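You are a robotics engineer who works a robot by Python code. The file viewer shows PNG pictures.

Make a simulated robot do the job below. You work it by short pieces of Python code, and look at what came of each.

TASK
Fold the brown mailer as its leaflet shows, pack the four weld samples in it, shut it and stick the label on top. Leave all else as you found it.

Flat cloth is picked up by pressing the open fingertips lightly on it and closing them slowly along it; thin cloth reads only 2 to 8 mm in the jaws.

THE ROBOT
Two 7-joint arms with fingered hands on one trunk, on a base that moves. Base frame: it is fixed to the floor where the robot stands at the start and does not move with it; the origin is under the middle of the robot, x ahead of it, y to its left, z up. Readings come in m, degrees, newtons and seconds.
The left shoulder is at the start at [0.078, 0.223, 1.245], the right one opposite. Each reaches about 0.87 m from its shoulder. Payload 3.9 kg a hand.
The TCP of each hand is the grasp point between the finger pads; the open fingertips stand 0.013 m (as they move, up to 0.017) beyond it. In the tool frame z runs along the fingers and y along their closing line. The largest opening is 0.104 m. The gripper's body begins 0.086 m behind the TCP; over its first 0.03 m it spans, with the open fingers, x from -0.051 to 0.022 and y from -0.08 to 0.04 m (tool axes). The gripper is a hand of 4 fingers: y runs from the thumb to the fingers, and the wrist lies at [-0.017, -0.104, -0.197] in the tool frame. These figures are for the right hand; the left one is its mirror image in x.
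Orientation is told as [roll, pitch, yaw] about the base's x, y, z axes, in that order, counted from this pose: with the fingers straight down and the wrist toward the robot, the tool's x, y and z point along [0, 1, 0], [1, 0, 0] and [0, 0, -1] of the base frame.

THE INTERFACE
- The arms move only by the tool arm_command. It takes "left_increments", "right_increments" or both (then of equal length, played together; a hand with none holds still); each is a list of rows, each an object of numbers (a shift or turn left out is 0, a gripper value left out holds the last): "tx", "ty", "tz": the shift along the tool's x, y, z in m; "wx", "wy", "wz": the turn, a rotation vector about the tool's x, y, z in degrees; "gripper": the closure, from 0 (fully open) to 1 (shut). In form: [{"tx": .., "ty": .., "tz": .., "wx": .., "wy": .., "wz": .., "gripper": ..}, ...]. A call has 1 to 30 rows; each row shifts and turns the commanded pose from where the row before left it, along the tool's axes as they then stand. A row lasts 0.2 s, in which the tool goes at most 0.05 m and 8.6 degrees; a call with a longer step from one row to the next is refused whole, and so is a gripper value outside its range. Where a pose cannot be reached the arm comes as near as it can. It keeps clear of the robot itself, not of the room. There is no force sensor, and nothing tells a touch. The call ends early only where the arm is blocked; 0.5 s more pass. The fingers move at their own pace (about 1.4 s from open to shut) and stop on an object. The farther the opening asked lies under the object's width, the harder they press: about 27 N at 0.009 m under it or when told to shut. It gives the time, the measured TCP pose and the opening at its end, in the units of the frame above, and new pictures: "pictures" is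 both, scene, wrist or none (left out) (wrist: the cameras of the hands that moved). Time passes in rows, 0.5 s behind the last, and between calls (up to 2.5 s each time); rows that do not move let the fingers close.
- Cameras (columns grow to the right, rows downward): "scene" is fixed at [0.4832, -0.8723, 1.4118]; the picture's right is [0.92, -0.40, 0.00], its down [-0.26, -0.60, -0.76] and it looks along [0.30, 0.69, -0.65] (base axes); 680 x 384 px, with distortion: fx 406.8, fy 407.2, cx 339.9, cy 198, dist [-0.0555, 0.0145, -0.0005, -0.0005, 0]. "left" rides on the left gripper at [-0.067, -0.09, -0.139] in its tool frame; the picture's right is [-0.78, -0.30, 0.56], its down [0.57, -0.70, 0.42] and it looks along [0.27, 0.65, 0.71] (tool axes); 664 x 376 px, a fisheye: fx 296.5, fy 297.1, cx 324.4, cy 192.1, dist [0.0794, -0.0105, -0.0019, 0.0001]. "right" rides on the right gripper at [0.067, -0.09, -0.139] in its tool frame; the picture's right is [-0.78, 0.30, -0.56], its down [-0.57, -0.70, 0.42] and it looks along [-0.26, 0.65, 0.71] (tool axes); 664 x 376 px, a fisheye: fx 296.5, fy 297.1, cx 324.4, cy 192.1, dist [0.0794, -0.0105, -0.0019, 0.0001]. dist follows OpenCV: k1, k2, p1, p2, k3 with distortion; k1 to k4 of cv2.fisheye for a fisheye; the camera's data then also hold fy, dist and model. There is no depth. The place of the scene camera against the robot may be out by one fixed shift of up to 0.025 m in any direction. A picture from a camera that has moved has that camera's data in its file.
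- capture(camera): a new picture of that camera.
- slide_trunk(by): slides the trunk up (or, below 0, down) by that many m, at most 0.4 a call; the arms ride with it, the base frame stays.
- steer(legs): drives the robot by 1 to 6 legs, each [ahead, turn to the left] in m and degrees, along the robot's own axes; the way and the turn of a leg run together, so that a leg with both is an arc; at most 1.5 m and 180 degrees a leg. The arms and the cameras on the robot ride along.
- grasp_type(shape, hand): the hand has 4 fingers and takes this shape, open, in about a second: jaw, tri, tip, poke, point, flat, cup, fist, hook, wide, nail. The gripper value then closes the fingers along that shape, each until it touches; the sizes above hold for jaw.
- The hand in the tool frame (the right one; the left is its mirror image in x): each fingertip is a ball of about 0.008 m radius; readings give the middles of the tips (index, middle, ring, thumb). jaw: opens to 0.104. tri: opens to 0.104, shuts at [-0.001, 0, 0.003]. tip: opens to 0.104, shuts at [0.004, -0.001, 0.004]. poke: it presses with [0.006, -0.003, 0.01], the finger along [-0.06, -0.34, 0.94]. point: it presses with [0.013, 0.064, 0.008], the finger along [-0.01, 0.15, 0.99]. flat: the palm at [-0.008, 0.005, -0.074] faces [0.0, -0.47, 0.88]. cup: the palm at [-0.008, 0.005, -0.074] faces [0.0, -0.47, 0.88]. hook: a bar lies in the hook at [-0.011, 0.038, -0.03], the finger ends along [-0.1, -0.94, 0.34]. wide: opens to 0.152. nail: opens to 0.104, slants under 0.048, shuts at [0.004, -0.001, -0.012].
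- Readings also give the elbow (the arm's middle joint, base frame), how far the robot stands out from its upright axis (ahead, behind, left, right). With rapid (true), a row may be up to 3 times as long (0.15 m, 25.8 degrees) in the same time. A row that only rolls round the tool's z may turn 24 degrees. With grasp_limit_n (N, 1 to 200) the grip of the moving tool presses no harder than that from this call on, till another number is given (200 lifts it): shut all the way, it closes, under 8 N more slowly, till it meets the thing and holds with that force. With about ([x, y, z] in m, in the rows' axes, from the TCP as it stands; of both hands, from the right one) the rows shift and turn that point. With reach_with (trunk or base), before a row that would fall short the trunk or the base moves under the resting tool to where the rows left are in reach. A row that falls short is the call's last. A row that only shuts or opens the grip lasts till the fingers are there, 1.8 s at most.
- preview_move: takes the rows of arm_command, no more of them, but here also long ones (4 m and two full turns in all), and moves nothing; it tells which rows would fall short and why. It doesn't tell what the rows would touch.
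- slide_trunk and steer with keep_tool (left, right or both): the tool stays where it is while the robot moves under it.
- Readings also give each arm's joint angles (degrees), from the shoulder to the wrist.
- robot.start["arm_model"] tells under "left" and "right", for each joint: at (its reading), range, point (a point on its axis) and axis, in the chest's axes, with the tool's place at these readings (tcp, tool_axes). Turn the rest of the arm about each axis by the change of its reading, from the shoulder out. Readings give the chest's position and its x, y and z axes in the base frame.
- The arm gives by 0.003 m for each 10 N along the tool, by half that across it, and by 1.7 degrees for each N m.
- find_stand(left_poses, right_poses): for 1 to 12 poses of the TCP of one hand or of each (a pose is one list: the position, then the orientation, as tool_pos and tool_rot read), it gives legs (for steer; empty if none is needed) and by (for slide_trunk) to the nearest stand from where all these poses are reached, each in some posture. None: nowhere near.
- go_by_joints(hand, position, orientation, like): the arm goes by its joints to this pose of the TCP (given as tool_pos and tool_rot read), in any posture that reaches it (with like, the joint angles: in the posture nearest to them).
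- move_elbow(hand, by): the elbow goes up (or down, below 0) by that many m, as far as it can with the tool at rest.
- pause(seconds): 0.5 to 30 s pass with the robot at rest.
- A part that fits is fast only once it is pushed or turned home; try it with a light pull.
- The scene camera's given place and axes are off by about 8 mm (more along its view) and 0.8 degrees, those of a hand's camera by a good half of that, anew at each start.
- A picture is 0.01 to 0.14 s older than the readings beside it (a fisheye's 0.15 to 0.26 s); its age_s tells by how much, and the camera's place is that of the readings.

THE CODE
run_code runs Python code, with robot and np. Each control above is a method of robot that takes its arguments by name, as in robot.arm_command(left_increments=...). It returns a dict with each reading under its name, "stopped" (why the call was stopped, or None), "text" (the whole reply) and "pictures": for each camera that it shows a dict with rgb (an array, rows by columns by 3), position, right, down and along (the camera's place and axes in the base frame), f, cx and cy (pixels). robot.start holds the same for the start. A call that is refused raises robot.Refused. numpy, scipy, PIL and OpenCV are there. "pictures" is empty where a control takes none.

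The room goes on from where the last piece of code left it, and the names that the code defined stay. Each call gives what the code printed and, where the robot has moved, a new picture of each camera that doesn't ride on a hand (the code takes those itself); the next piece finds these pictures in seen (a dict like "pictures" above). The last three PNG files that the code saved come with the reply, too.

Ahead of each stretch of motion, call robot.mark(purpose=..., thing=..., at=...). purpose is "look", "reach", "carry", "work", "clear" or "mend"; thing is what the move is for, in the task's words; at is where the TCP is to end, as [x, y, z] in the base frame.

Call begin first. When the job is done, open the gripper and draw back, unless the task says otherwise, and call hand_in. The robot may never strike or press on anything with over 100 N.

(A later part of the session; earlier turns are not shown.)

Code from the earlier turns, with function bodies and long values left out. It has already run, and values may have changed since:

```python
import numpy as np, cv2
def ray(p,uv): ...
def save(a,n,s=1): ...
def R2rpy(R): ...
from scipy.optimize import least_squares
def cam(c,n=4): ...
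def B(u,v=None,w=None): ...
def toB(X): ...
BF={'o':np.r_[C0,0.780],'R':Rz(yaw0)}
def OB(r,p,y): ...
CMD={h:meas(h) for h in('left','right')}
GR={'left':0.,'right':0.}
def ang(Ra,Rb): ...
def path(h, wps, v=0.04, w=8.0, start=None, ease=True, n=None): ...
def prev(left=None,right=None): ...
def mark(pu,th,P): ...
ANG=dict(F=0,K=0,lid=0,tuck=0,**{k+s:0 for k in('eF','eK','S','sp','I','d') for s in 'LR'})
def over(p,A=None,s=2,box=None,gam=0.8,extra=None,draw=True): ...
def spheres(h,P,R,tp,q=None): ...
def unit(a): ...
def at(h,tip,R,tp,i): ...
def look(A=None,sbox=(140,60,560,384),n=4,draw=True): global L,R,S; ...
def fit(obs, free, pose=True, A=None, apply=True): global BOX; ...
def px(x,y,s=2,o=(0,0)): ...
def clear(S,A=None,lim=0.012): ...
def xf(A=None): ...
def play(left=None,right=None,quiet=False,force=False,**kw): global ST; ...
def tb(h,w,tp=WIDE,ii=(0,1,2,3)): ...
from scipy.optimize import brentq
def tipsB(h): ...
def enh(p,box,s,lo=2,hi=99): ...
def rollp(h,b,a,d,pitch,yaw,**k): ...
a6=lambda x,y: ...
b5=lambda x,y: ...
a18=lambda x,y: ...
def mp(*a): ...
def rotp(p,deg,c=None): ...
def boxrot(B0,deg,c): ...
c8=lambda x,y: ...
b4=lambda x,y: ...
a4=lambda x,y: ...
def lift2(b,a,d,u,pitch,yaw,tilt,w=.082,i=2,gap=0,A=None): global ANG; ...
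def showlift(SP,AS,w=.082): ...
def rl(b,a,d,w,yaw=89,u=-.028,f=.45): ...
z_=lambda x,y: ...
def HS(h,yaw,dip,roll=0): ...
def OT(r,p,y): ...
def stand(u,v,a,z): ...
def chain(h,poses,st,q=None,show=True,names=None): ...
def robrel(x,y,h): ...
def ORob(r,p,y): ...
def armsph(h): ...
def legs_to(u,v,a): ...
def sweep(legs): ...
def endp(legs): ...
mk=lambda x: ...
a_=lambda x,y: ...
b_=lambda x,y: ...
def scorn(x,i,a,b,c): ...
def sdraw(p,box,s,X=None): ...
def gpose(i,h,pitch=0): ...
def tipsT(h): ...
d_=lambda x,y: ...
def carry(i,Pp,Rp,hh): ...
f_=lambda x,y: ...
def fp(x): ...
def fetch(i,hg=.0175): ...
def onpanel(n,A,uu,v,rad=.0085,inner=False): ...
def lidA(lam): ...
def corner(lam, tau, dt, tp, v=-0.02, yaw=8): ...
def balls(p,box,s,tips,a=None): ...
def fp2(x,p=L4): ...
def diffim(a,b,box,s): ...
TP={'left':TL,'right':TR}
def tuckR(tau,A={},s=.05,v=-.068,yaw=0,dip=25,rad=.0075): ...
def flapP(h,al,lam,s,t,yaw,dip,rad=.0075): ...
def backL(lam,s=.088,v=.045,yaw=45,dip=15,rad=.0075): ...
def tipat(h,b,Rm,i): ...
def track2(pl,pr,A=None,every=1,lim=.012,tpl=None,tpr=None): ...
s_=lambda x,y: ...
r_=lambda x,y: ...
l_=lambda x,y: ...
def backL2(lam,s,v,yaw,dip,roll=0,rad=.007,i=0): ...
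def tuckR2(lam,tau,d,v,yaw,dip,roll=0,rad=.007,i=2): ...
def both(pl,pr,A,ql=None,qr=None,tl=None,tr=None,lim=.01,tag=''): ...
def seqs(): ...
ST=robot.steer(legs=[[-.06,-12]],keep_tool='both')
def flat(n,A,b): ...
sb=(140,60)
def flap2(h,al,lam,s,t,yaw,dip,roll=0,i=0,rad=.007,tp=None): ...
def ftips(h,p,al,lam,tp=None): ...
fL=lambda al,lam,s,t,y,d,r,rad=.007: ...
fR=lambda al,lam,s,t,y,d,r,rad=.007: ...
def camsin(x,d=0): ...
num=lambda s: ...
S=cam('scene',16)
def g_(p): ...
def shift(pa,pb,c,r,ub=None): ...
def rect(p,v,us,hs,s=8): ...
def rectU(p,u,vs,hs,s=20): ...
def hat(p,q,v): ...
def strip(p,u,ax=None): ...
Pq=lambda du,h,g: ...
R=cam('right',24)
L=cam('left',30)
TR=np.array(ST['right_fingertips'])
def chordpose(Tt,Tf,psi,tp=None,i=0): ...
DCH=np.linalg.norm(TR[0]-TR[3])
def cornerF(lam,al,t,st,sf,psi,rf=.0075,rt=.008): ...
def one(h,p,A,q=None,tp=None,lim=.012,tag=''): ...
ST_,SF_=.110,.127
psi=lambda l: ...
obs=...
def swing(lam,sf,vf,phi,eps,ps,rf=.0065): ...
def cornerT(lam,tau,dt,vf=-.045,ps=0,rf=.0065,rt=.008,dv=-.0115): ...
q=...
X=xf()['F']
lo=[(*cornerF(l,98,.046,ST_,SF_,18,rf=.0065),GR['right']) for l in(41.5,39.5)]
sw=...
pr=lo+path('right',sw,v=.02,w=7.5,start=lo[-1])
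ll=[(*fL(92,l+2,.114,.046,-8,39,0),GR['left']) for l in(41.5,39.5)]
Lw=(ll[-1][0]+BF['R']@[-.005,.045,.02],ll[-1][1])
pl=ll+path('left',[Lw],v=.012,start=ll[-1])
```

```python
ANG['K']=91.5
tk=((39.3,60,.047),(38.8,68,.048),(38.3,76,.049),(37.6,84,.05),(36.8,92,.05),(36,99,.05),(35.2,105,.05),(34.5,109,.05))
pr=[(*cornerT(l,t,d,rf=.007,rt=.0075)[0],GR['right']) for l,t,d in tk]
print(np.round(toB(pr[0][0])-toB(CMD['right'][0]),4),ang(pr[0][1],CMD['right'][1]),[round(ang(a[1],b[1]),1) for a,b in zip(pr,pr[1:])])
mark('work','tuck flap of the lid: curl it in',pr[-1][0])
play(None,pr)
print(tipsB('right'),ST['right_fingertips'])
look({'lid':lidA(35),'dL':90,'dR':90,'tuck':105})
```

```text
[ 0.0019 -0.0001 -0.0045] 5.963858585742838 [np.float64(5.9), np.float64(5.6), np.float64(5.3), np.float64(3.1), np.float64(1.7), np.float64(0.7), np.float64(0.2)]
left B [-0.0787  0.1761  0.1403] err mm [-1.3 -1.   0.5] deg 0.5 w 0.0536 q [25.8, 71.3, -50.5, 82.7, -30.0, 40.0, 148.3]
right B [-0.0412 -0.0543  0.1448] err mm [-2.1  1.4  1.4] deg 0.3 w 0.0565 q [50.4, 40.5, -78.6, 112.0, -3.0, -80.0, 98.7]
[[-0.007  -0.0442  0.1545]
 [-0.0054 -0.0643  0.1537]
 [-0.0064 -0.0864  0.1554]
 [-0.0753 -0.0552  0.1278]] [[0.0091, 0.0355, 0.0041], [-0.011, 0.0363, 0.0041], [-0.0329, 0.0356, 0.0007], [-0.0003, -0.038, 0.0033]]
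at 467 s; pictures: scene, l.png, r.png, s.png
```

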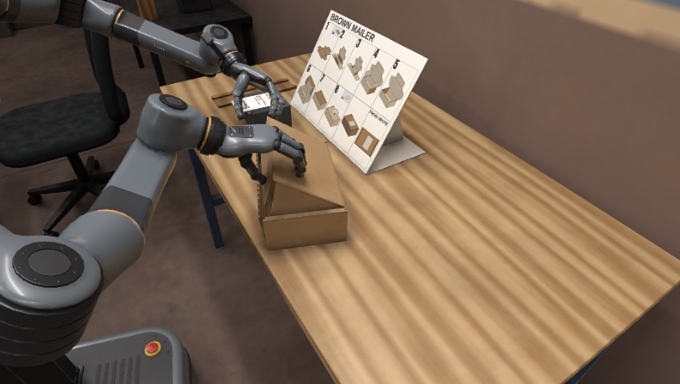

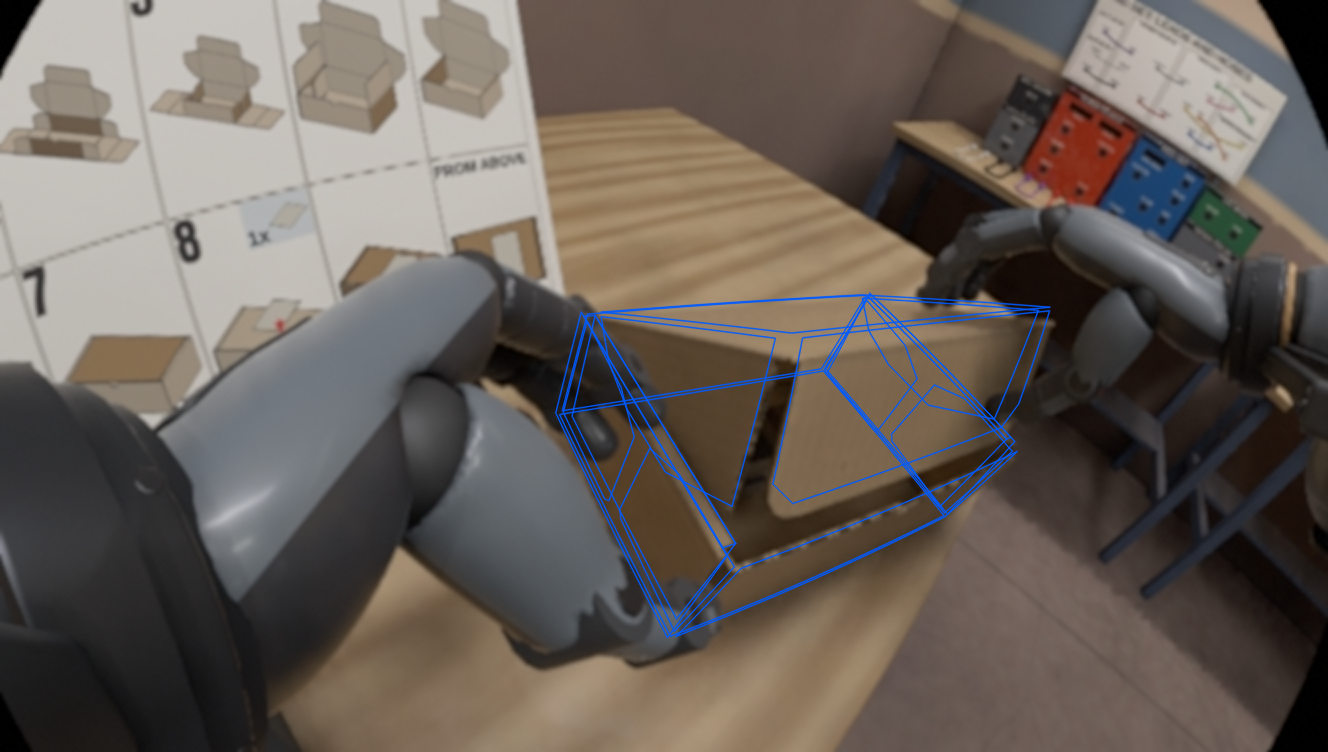

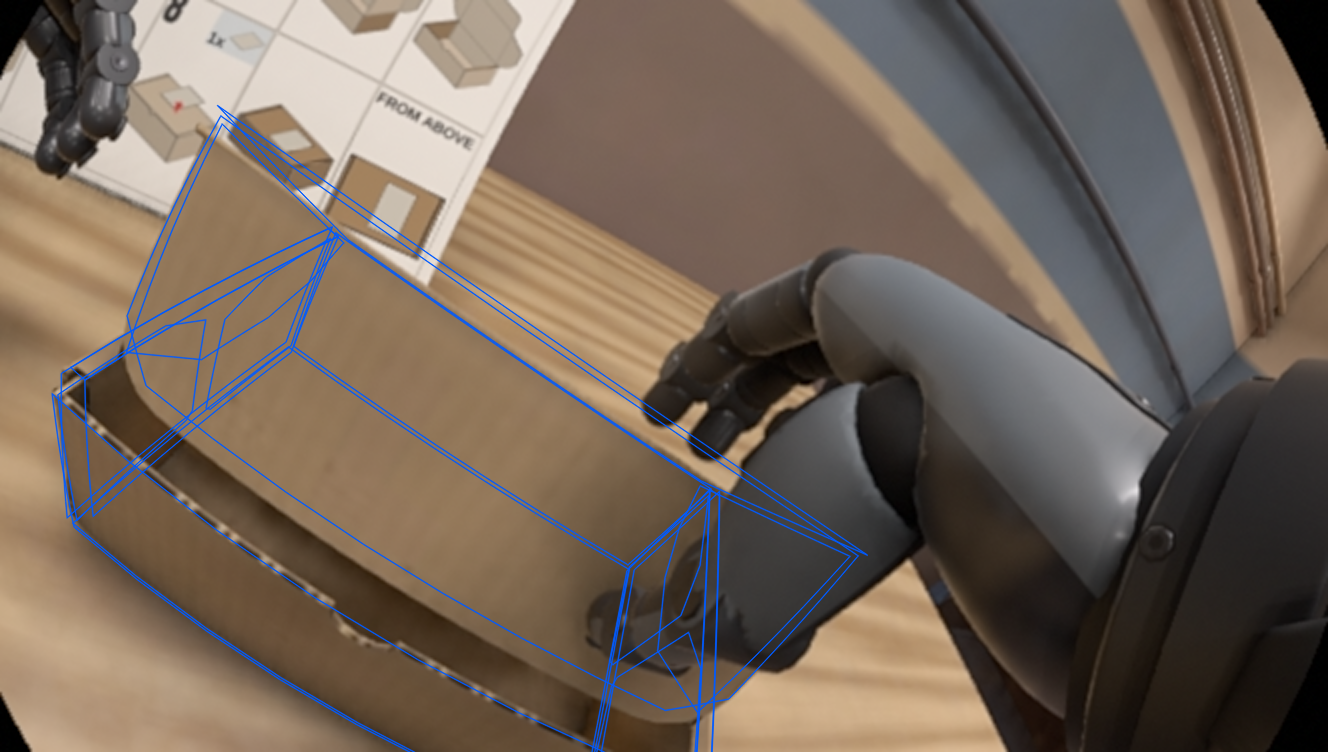

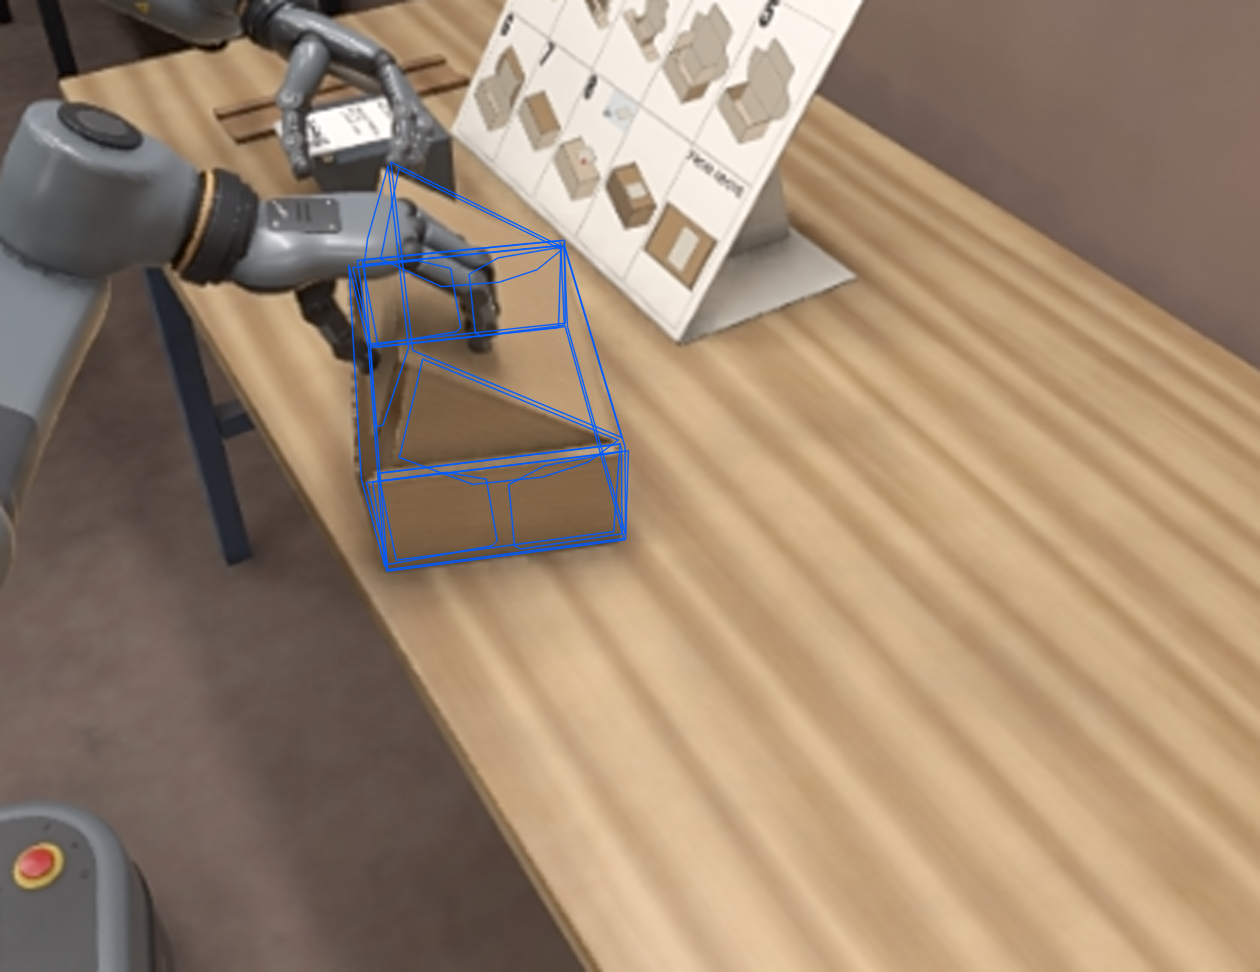

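```python
L=cam('left',8);R=cam('right',8)
save(enh(L,(345,140,535,300),6),'a.png');save(enh(R,(20,150,380,376),3.5) if False else enh(R,(20,150,380,376),4),'b.png')
```

```text
at 467 s; pictures: a.png, b.png
```

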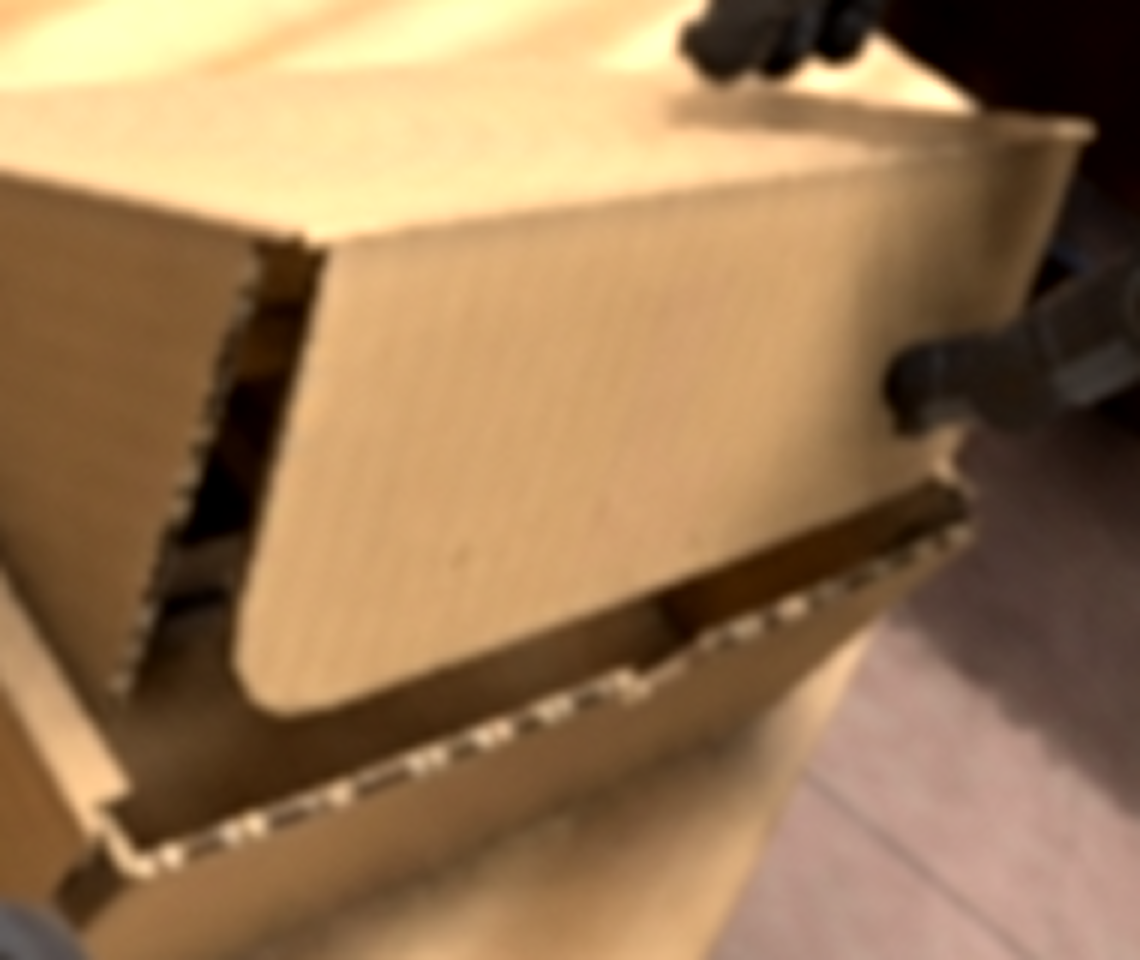

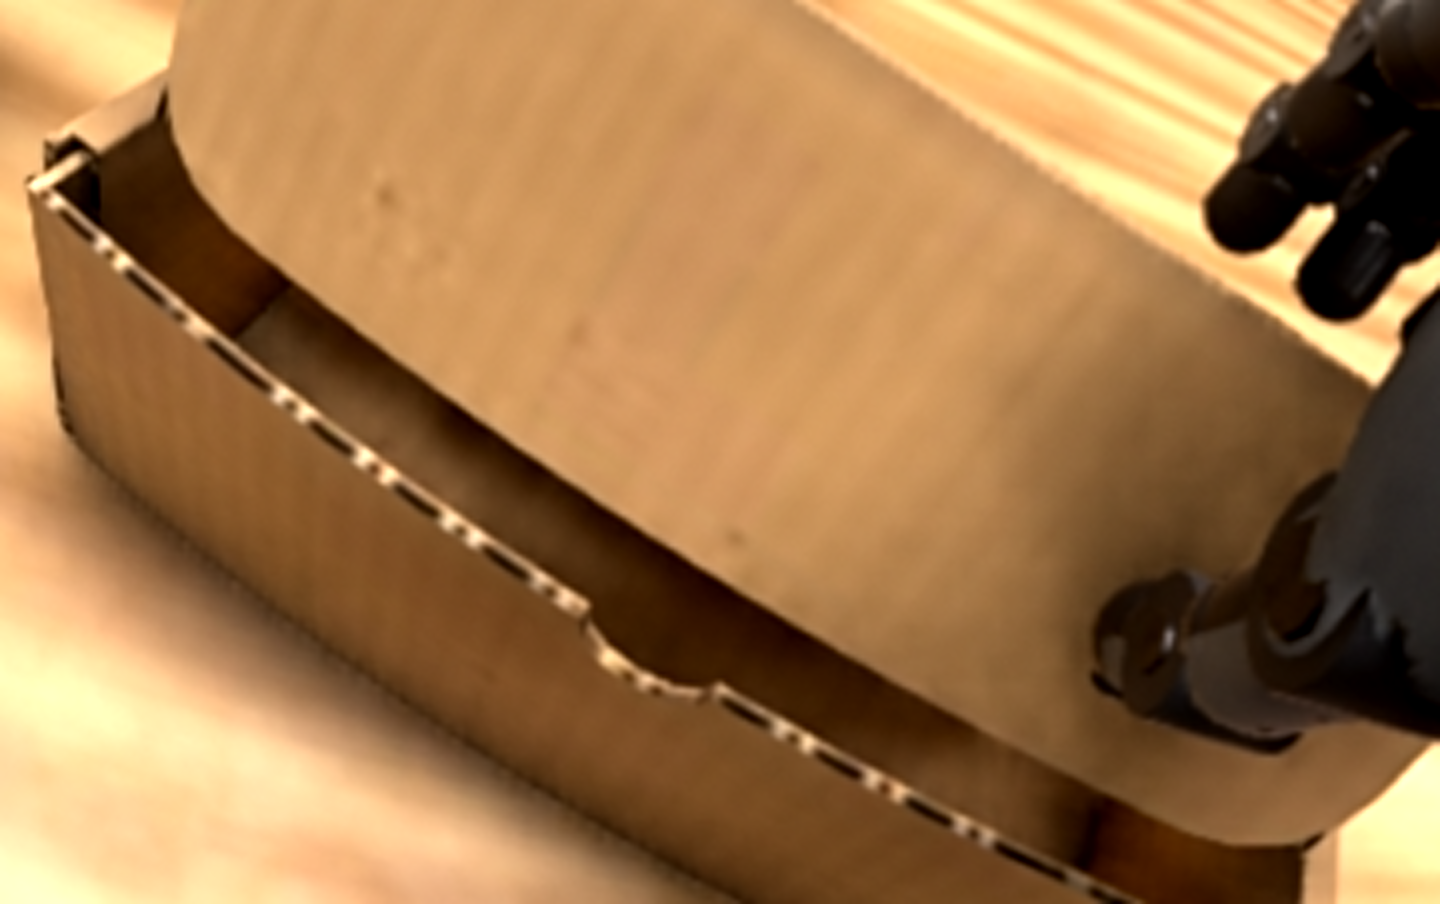

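```python
def line_uh(sets):
    A_=[];b_=[]
    for p,pts in sets:
        c=toB(p['position'])
        for q in pts:
            d=np.ravel(ray(p,q))@BF['R'];n=unit(np.array([-d[2],d[0]]));A_.append(n);b_.append(n@c[[0,2]])
    x=np.linalg.lstsq(np.array(A_),np.array(b_),rcond=None)[0];return np.round(x,4),np.round((np.array(A_)@x-b_)*1000,1)
a6=lambda x,y:px(x,y,6,(345,140));b4=lambda x,y:px(x,y,4,(20,150))
print('tip',line_uh([(L,[a6(400,683),a6(660,590),a6(850,515)]),(R,[b4(290,283),b4(560,478),b4(850,660),b4(1100,795)])]))
print('wall inner top',line_uh([(L,[a6(290,803),a6(520,712),a6(850,568)]),(R,[b4(235,335),b4(500,540),b4(850,752),b4(1090,875)])]))
print('crease',line_uh([(L,[a6(400,233),a6(700,187),a6(950,148)]),(R,[b4(810,8),b4(1100,208),b4(1350,372)])]))
print(toB(L['position']),toB(R['position']),toB(S['position']))
```

```text
tip (array([-0.0831,  0.1033]), array([-0.6,  0.1,  0.4, -0.3, -0.3,  0.1,  0.6]))
wall inner top (array([-0.0893,  0.0922]), array([-0. ,  0.1, -0.1, -1.2,  0. ,  0.3,  0.9]))
crease (array([-0.0583,  0.1718]), array([ 0.3,  0.1, -0.3, -0. ,  0.2, -0.1]))
[-0.1578  0.2582  0.2809] [-0.1786  0.0048  0.2455] [-0.0474 -0.6833  0.6139]
at 467 s; pictures: none, as the robot has not moved
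```

```python
S=cam('scene',24)
def f_(x):
    A={'K':x[0],'lid':180-x[0]-x[1],'tuck':x[2],'F':x[3]};X=xf(A);r=[]
    for n,uu,w,sets in(('tuck',.392,0,[(L,[a6(400,683),a6(660,590),a6(850,515)]),(R,[b4(290,283),b4(560,478),b4(850,660),b4(1100,795)])]),('F',-.162,.003,[(L,[a6(290,803),a6(520,712),a6(850,568)]),(R,[b4(235,335),b4(500,540),b4(850,752),b4(1090,875)])]),('lid',.316,0,[(L,[a6(400,233),a6(700,187),a6(950,148)]),(R,[b4(810,8),b4(1100,208),b4(1350,372)])])):
        P=(X[n][0]@[uu,0,w]+X[n][1])[[0,2]]
        for p,pts in sets:
            c=toB(p['position'])
            for q in pts: d=np.ravel(ray(p,q))@BF['R'];nn=unit(np.array([-d[2],d[0]]));r.append(nn@(P-c[[0,2]])*1000)
    return np.r_[r,(x[0]-KK)*3]
for KK in(88,90,92):
    s_=least_squares(f_,[KK,32,104,86]);x=s_.x;A={'K':x[0],'lid':180-x[0]-x[1],'tuck':x[2],'F':x[3]};X=xf(A)
    print(np.round(x,1),'rms %.2f'%np.sqrt((s_.fun**2).mean()),'tip',np.round((X['tuck'][0]@[.392,0,0]+X['tuck'][1])[[0,2]],4),'wall',np.round((X['F'][0]@[-.162,0,.003]+X['F'][1])[[0,2]],4),'thumb w',np.round(flat('tuck',A,tipsB('right')[3]),4),'index',np.round(flat('lid',A,tipsB('right')[0]),4))
    if KK==90: A90={**A,'dL':90,'dR':90}
save(np.hstack([enh(S,(250,165,300,255),10),over(S,A90,10,(250,165,300,255))]),'a.png')
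```

```text
[ 88.3  30.1 102.7  86.5] rms 1.40 tip [-0.0759  0.0901] wall [-0.0855  0.0843] thumb w [ 0.3558 -0.0552 -0.0107] index [ 0.275  -0.0442 -0.0125]
[ 90.2  30.7 104.4  86.5] rms 1.24 tip [-0.0765  0.0911] wall [-0.0855  0.0843] thumb w [ 0.3565 -0.0552 -0.0092] index [ 0.2727 -0.0442 -0.0126]
[ 92.2  31.4 106.1  86.5] rms 1.10 tip [-0.077   0.0922] wall [-0.0855  0.0843] thumb w [ 0.3572 -0.0552 -0.0077] index [ 0.2706 -0.0442 -0.0128]
at 467 s; pictures: a.png
```

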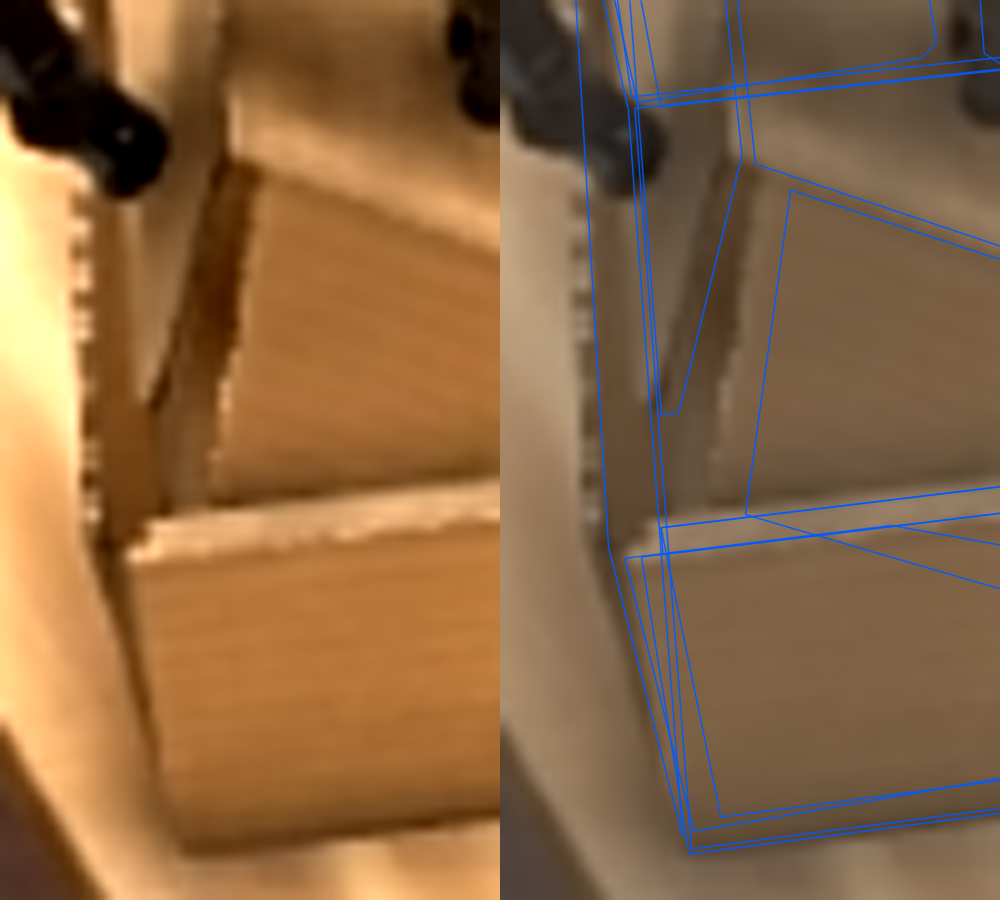

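```python
ANG.update(K=91.5,F=86.5)
A0={'lid':lidA(31.2),'tuck':105.5};ft=flat('tuck',A0,tipsB('right')[3]);print(ft)
thumb=lambda l,t:B(xf({'lid':lidA(l),'tuck':t})['tuck'][0]@ft+xf({'lid':lidA(l),'tuck':t})['tuck'][1])
P0,R0_=CMD['right']
pr=[(P0+thumb(l,t)-thumb(31.2,105.5),R0_,GR['right']) for l,t in((30,105.7),(28,106),(25.7,106),(23.4,105.5),(21.5,105),(20.5,104.5))]
for p,l in zip(pr,(30,28,25.7,23.4,21.5,20.5)): print(tb('right',p,TR,(1,3)),clear(spheres('right',p[0],p[1],TR),{'lid':lidA(l),'tuck':105,'dL':90,'dR':90},.012))
mark('work','lid of the mailer: tuck it in',pr[-1][0])
play(None,pr)
print(tipsB('right'),ST['right_fingertips'])
look({'lid':lidA(21),'dL':90,'dR':90,'tuck':103})
```

```text
[ 0.357  -0.0552 -0.0083]
[[-0.004, -0.066, 0.149], [-0.072, -0.056, 0.123]] lid:5(#7) tuck:-3(#46)
[[-0.005, -0.066, 0.144], [-0.073, -0.057, 0.117]] lid:3(#7) tuck:-3(#46)
[[-0.006, -0.066, 0.137], [-0.075, -0.056, 0.111]] lid:1(#20) tuck:-3(#46)
[[-0.008, -0.066, 0.131], [-0.076, -0.057, 0.105]] lid:-1(#20) tuck:-3(#46)
[[-0.009, -0.066, 0.126], [-0.077, -0.057, 0.1]] F:10(#46) lid:-3(#20) tuck:-3(#46)
[[-0.009, -0.066, 0.123], [-0.078, -0.056, 0.097]] F:7(#46) lid:-4(#20) tuck:-2(#46)
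left B [-0.0789  0.1763  0.1404] err mm [-1.5 -0.9  0.6] deg 0.5 w 0.0536 q [25.8, 71.3, -50.5, 82.7, -30.0, 40.0, 148.3]
right B [-0.0464 -0.0533  0.1181] err mm [-1.3  2.4  3.7] deg 0.7 w 0.056 q [48.0, 39.1, -80.5, 109.2, -7.3, -78.4, 100.8]
[[-0.0135 -0.0418  0.1277]
 [-0.0108 -0.0632  0.1275]
 [-0.0143 -0.0847  0.1288]
 [-0.0803 -0.0541  0.1006]] [[0.0105, 0.0343, 0.0043], [-0.011, 0.0363, 0.0041], [-0.0322, 0.0331, 0.0001], [-0.0003, -0.038, 0.0033]]
at 468 s; pictures: scene, l.png, r.png, s.png
```

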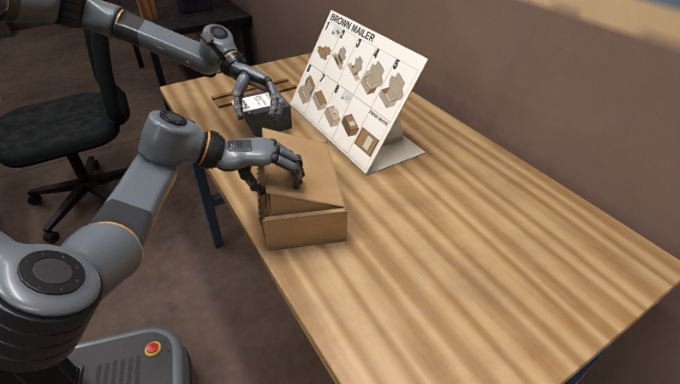

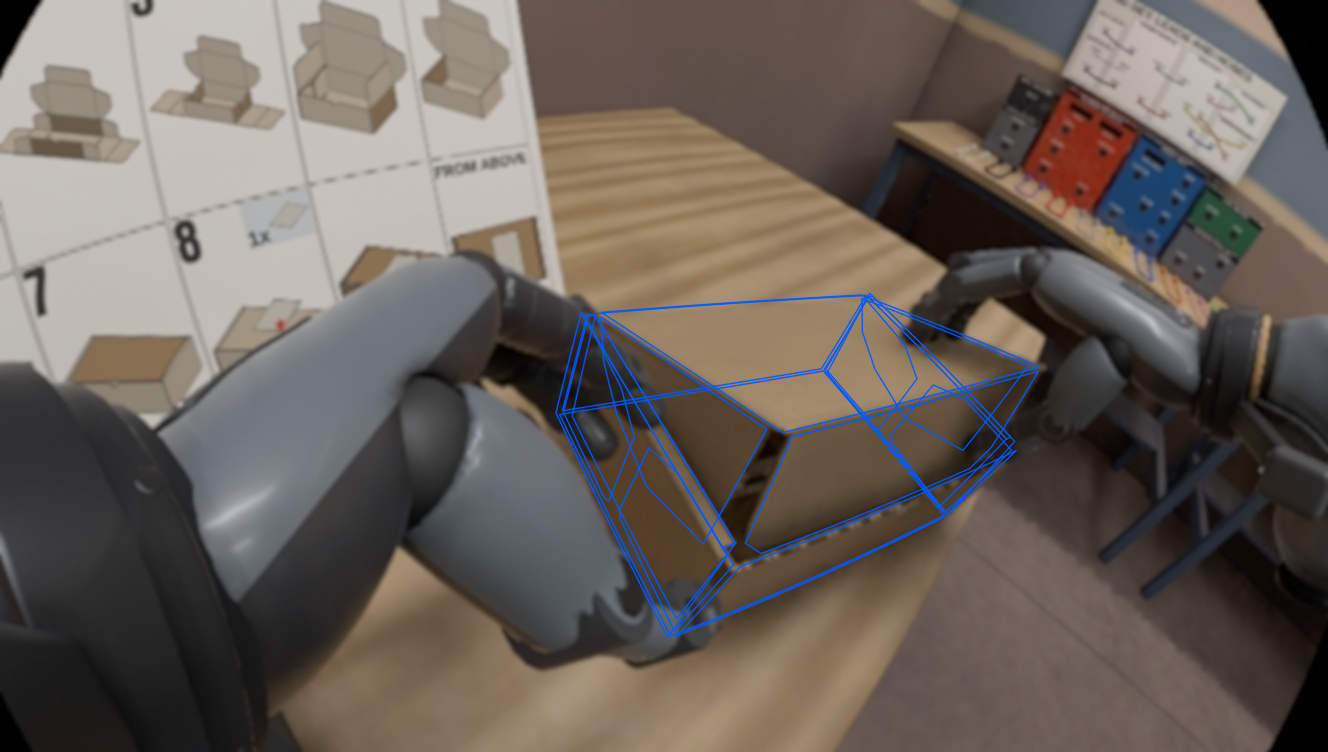

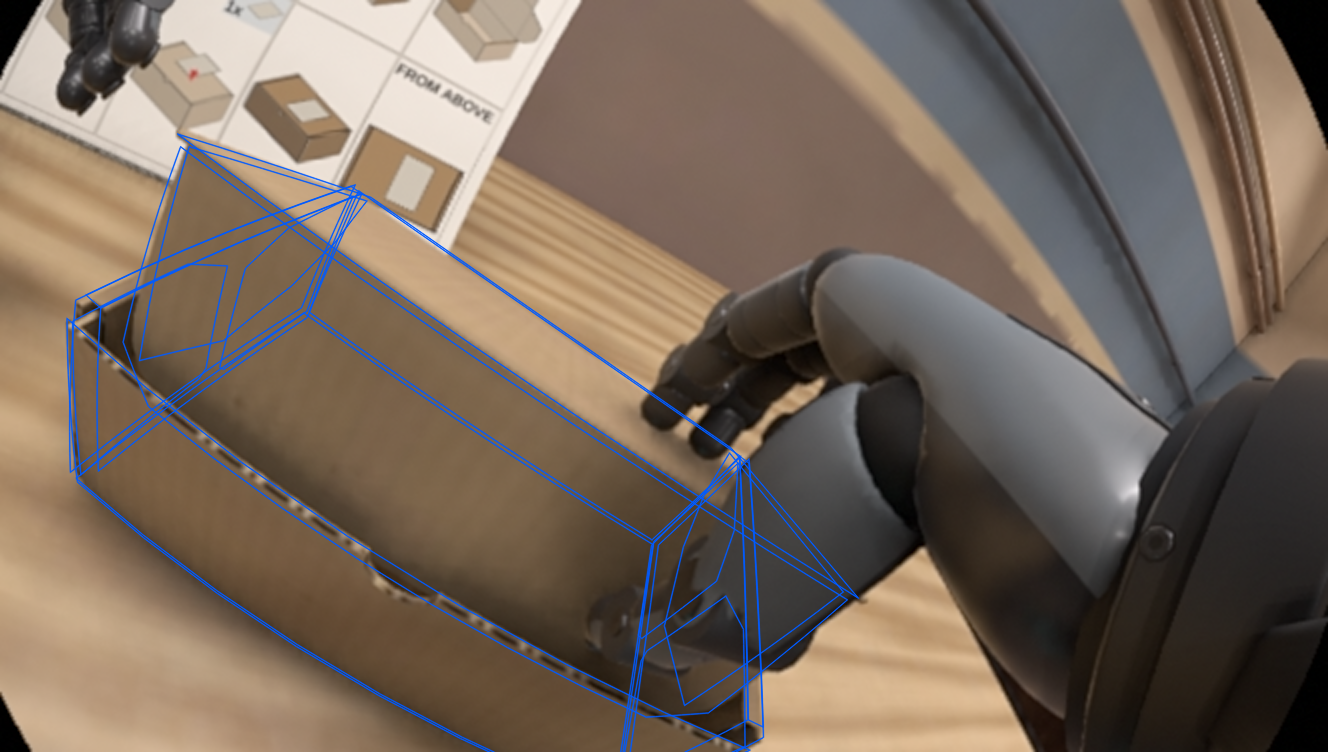

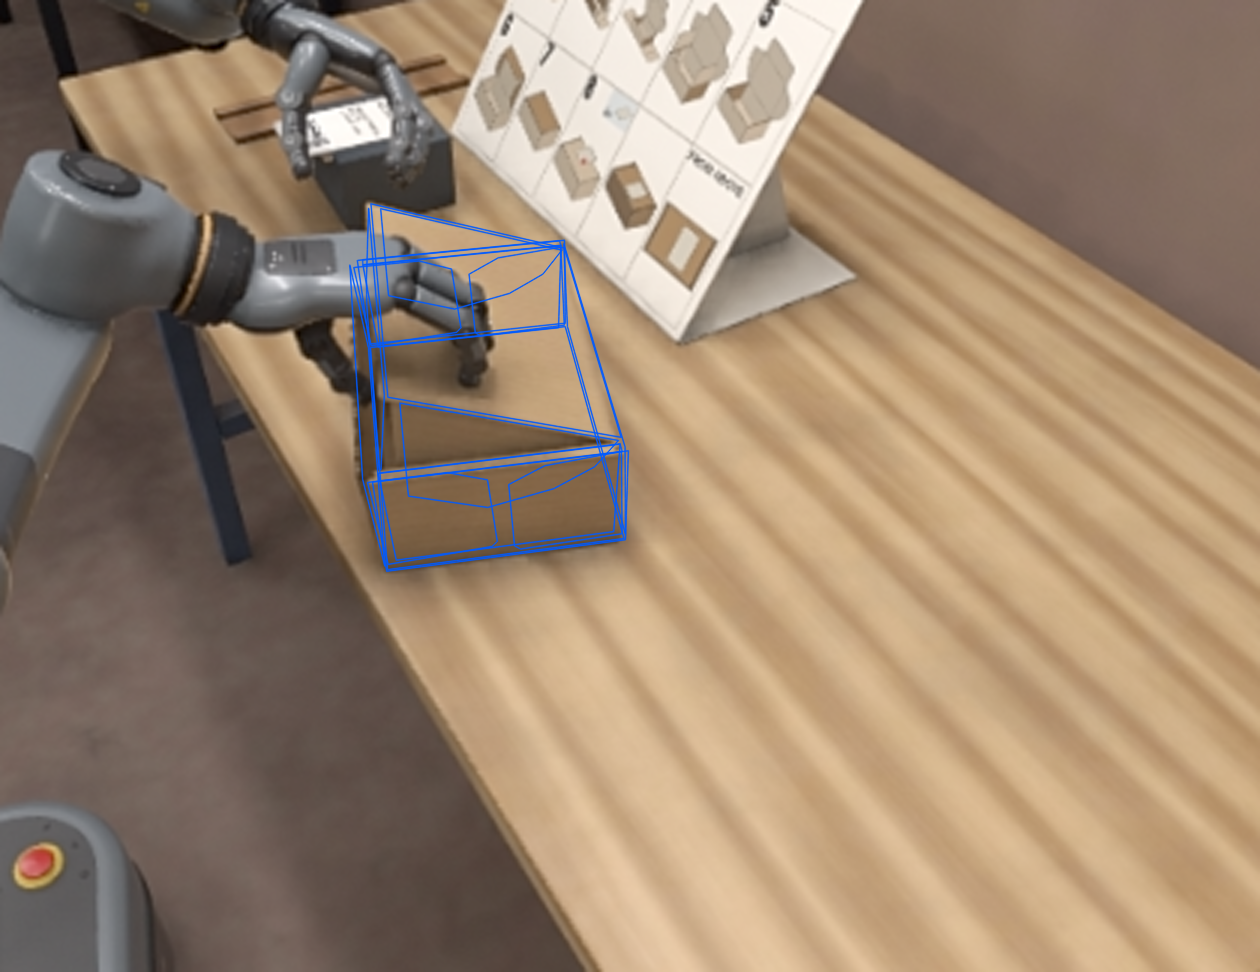

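```python
e0=R2rpy(BF['R'].T@R0_);print(e0,flat('lid',{'lid':lidA(20.5)},toB(CMD['right'][0]+R0_@TR[1])))
def presslid(lam,df,pitch,roll,v=-.066,rad=.006): return at('right',onpanel('lid',{'lid':lidA(lam)},.316-df,v,rad),OB(roll,pitch,e0[2]),TR,1)
sc=((19.5,.048,-17.5,2.7),(17.5,.047,-13,2.2),(14.5,.046,-9,1.8),(11,.045,-5,1.4),(7.5,.045,-2,1),(4,.045,0,1),(1.5,.045,1,1),(0,.045,1,1))
pr=[(*presslid(*a),GR['right']) for a in sc]
for p,a in zip(pr,sc): print(tb('right',p,TR,(1,3)),clear(spheres('right',p[0],p[1],TR),{'lid':lidA(a[0]+1),'tuck':np.interp(a[0],[0,20],[87,94]),'dL':90,'dR':90},.012))
mark('work','lid of the mailer: press it shut',pr[-1][0])
play(None,pr)
print(tipsB('right'),ST['right_fingertips'])
look({'lid':lidA(2),'dL':90,'dR':90,'tuck':88})
```

```text
[  3.2979 -21.6612   0.9803] [ 0.2578 -0.0657 -0.0028]
[[-0.019, -0.066, 0.128], [-0.089, -0.057, 0.106]] lid:-3(#20) tuck:3(#46)
[[-0.021, -0.066, 0.125], [-0.093, -0.057, 0.109]] lid:-3(#20) tuck:7(#46)
[[-0.024, -0.066, 0.12], [-0.096, -0.057, 0.109]] lid:-3(#20) tuck:12(#46)
[[-0.027, -0.066, 0.114], [-0.1, -0.057, 0.108]] lid:-3(#20)
[[-0.029, -0.066, 0.107], [-0.102, -0.057, 0.105]] lid:-3(#20)
[[-0.03, -0.066, 0.101], [-0.103, -0.057, 0.101]] lid:-3(#20)
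[[-0.03, -0.066, 0.096], [-0.104, -0.057, 0.097]] lid:-3(#20)
[[-0.031, -0.066, 0.093], [-0.104, -0.057, 0.095]] F:11(#46) lid:-3(#20)
left B [-0.0783  0.1764  0.1401] err mm [-0.9 -0.7  0.3] deg 0.4 w 0.0536 q [25.8, 71.3, -50.5, 82.8, -30.0, 40.0, 148.3]
right B [-0.067  -0.0557  0.0983] err mm [0.2 0.1 0.4] deg 0.3 w 0.0542 q [50.4, 37.3, -72.8, 109.0, 21.9, -82.1, 88.8]
[[-0.031  -0.0454  0.0937]
 [-0.0343 -0.0666  0.0945]
 [-0.0307 -0.0889  0.0974]
 [-0.1028 -0.0559  0.0953]] [[0.0096, 0.0362, 0.0043], [-0.0115, 0.0325, 0.0032], [-0.0338, 0.0357, -0.0001], [0.0003, -0.0358, 0.0034]]
at 470 s; pictures: scene, l.png, r.png, s.png
```

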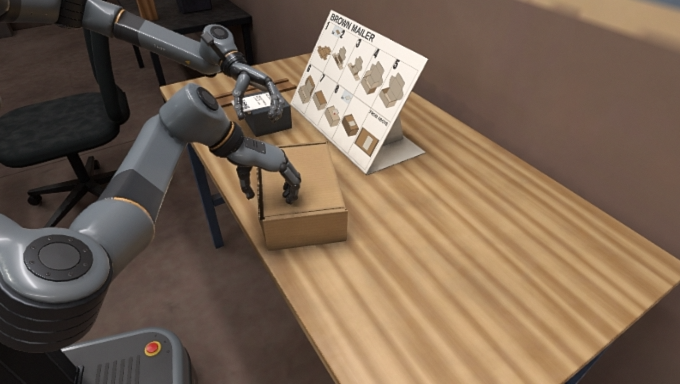

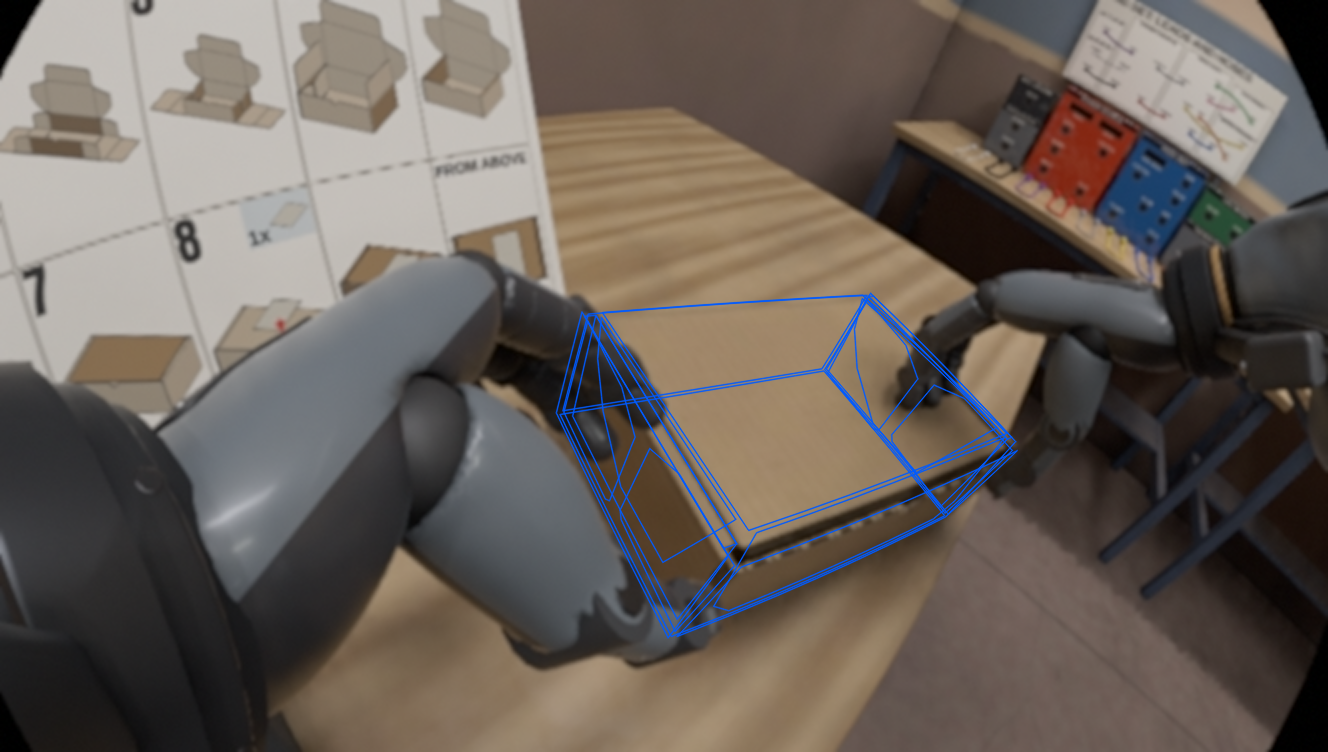

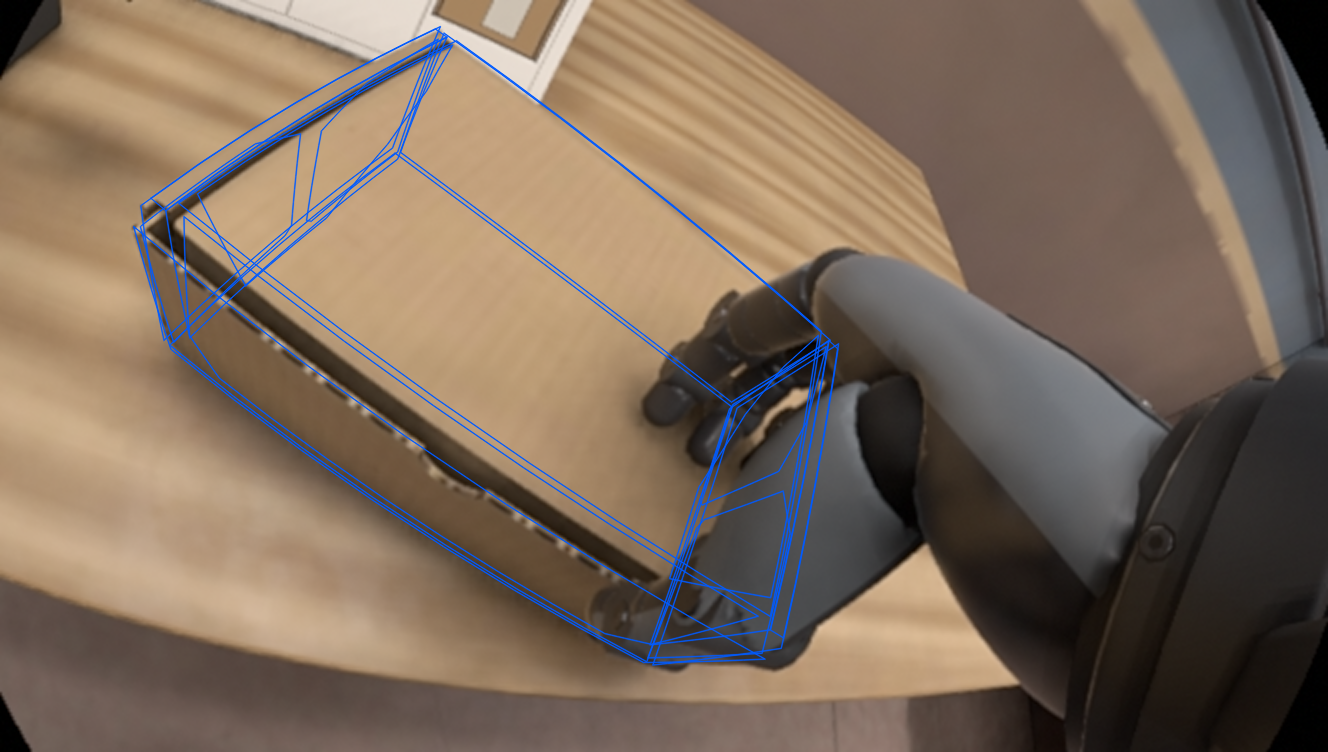

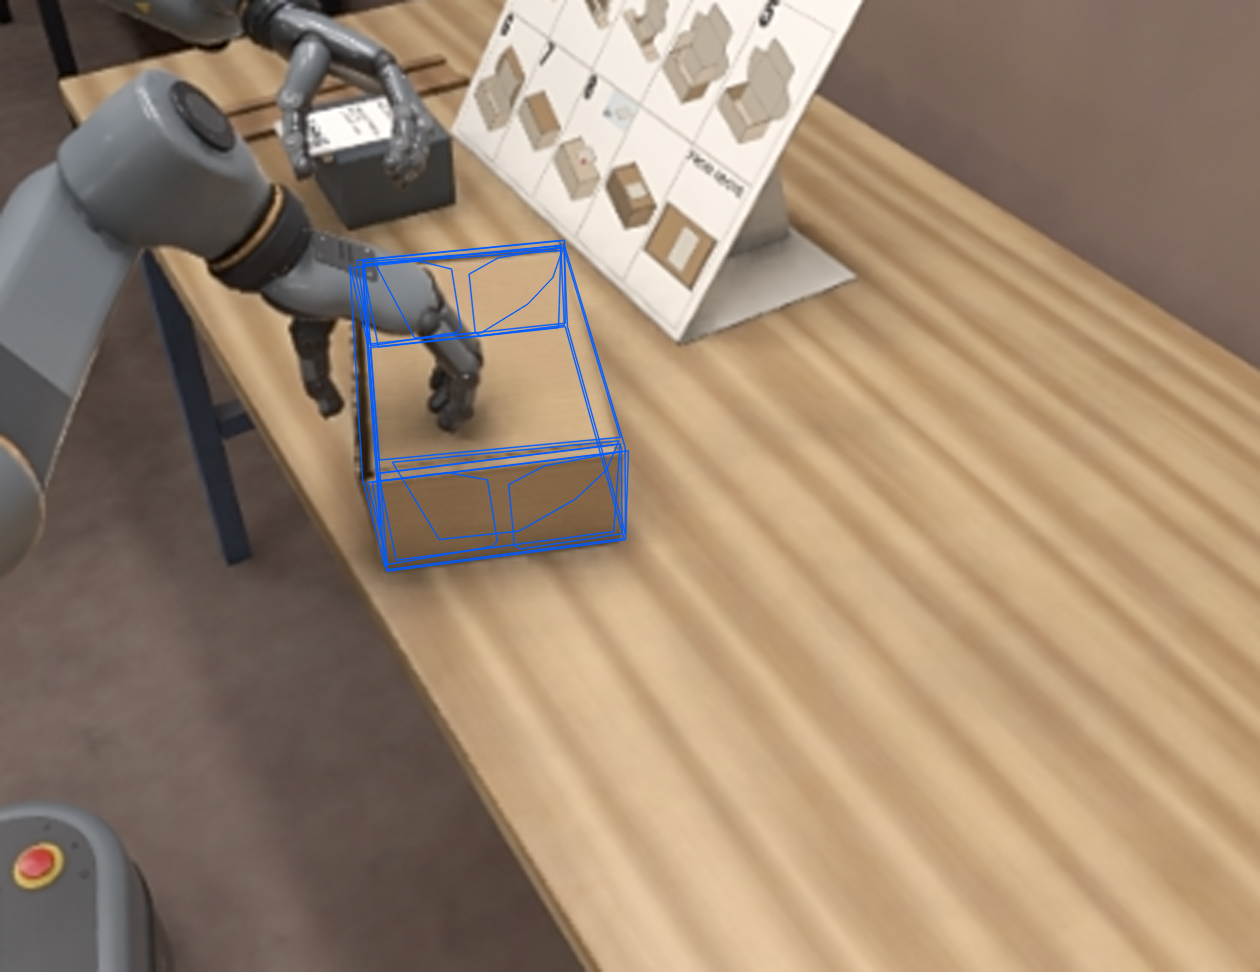

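```python
print(ST['text'])
print(TP, GR)
look()
```

```text
t: 470.4
left_tool_pos: [0.6417, -0.0305, 0.9201]
left_tool_rot: [-51.2, -0.3, -20.4]
left_gripper_width: 0.0536
left_shape: wide
left_fingertips: [[-0.0104, 0.0343, 0.0032], [0.0114, 0.0354, 0.0034], [0.0329, 0.0348, 0.0003], [0.0007, -0.0356, 0.0029]]
left_joint angles: [25.8, 71.3, -50.5, 82.8, -30.0, 40.0, 148.3]
left_elbow: [0.291, 0.2669, 1.1339]
right_tool_pos: [0.6039, -0.2598, 0.8783]
right_tool_rot: [1.0, 0.7, -11.2]
right_gripper_width: 0.0542
right_shape: jaw
right_fingertips: [[0.0096, 0.0362, 0.0043], [-0.0115, 0.0325, 0.0032], [-0.0338, 0.0357, -0.0001], [0.0003, -0.0358, 0.0034]]
right_joint angles: [50.4, 37.3, -72.8, 109.0, 21.9, -82.1, 88.8]
right_elbow: [0.331, -0.5678, 1.0806]
right joints allow a turn about the tool's z of: [90.0, -240.0]
trunk travel left (down, up): [-0.672, 0.268]
robot x, y, heading: [0.0616, -0.1918, -6.4]
stands out: [0.637, 0.237, 0.547, 0.401]
chest position: [0.0601, -0.1929, 1.2191]
chest axes: [[0.994, -0.1095, 0.0002], [0.1095, 0.994, -0.0002], [-0.0002, 0.0002, 1.0]]
{'left': array([[ 0.0096,  0.0348,  0.0032],
       [-0.0108,  0.0353,  0.0041],
       [-0.0329,  0.0348,  0.0003],
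       [-0.0007, -0.0356,  0.0029]]), 'right': array([[ 0.0099,  0.0352,  0.0037],
       [-0.0109,  0.0364,  0.0041],
       [-0.0329,  0.0356,  0.0007],
       [-0.0005, -0.0366,  0.004 ]])} {'left': 0.6447368421052632, 'right': 0.46153846153846145}
at 470 s; pictures: l.png, r.png, s.png
```

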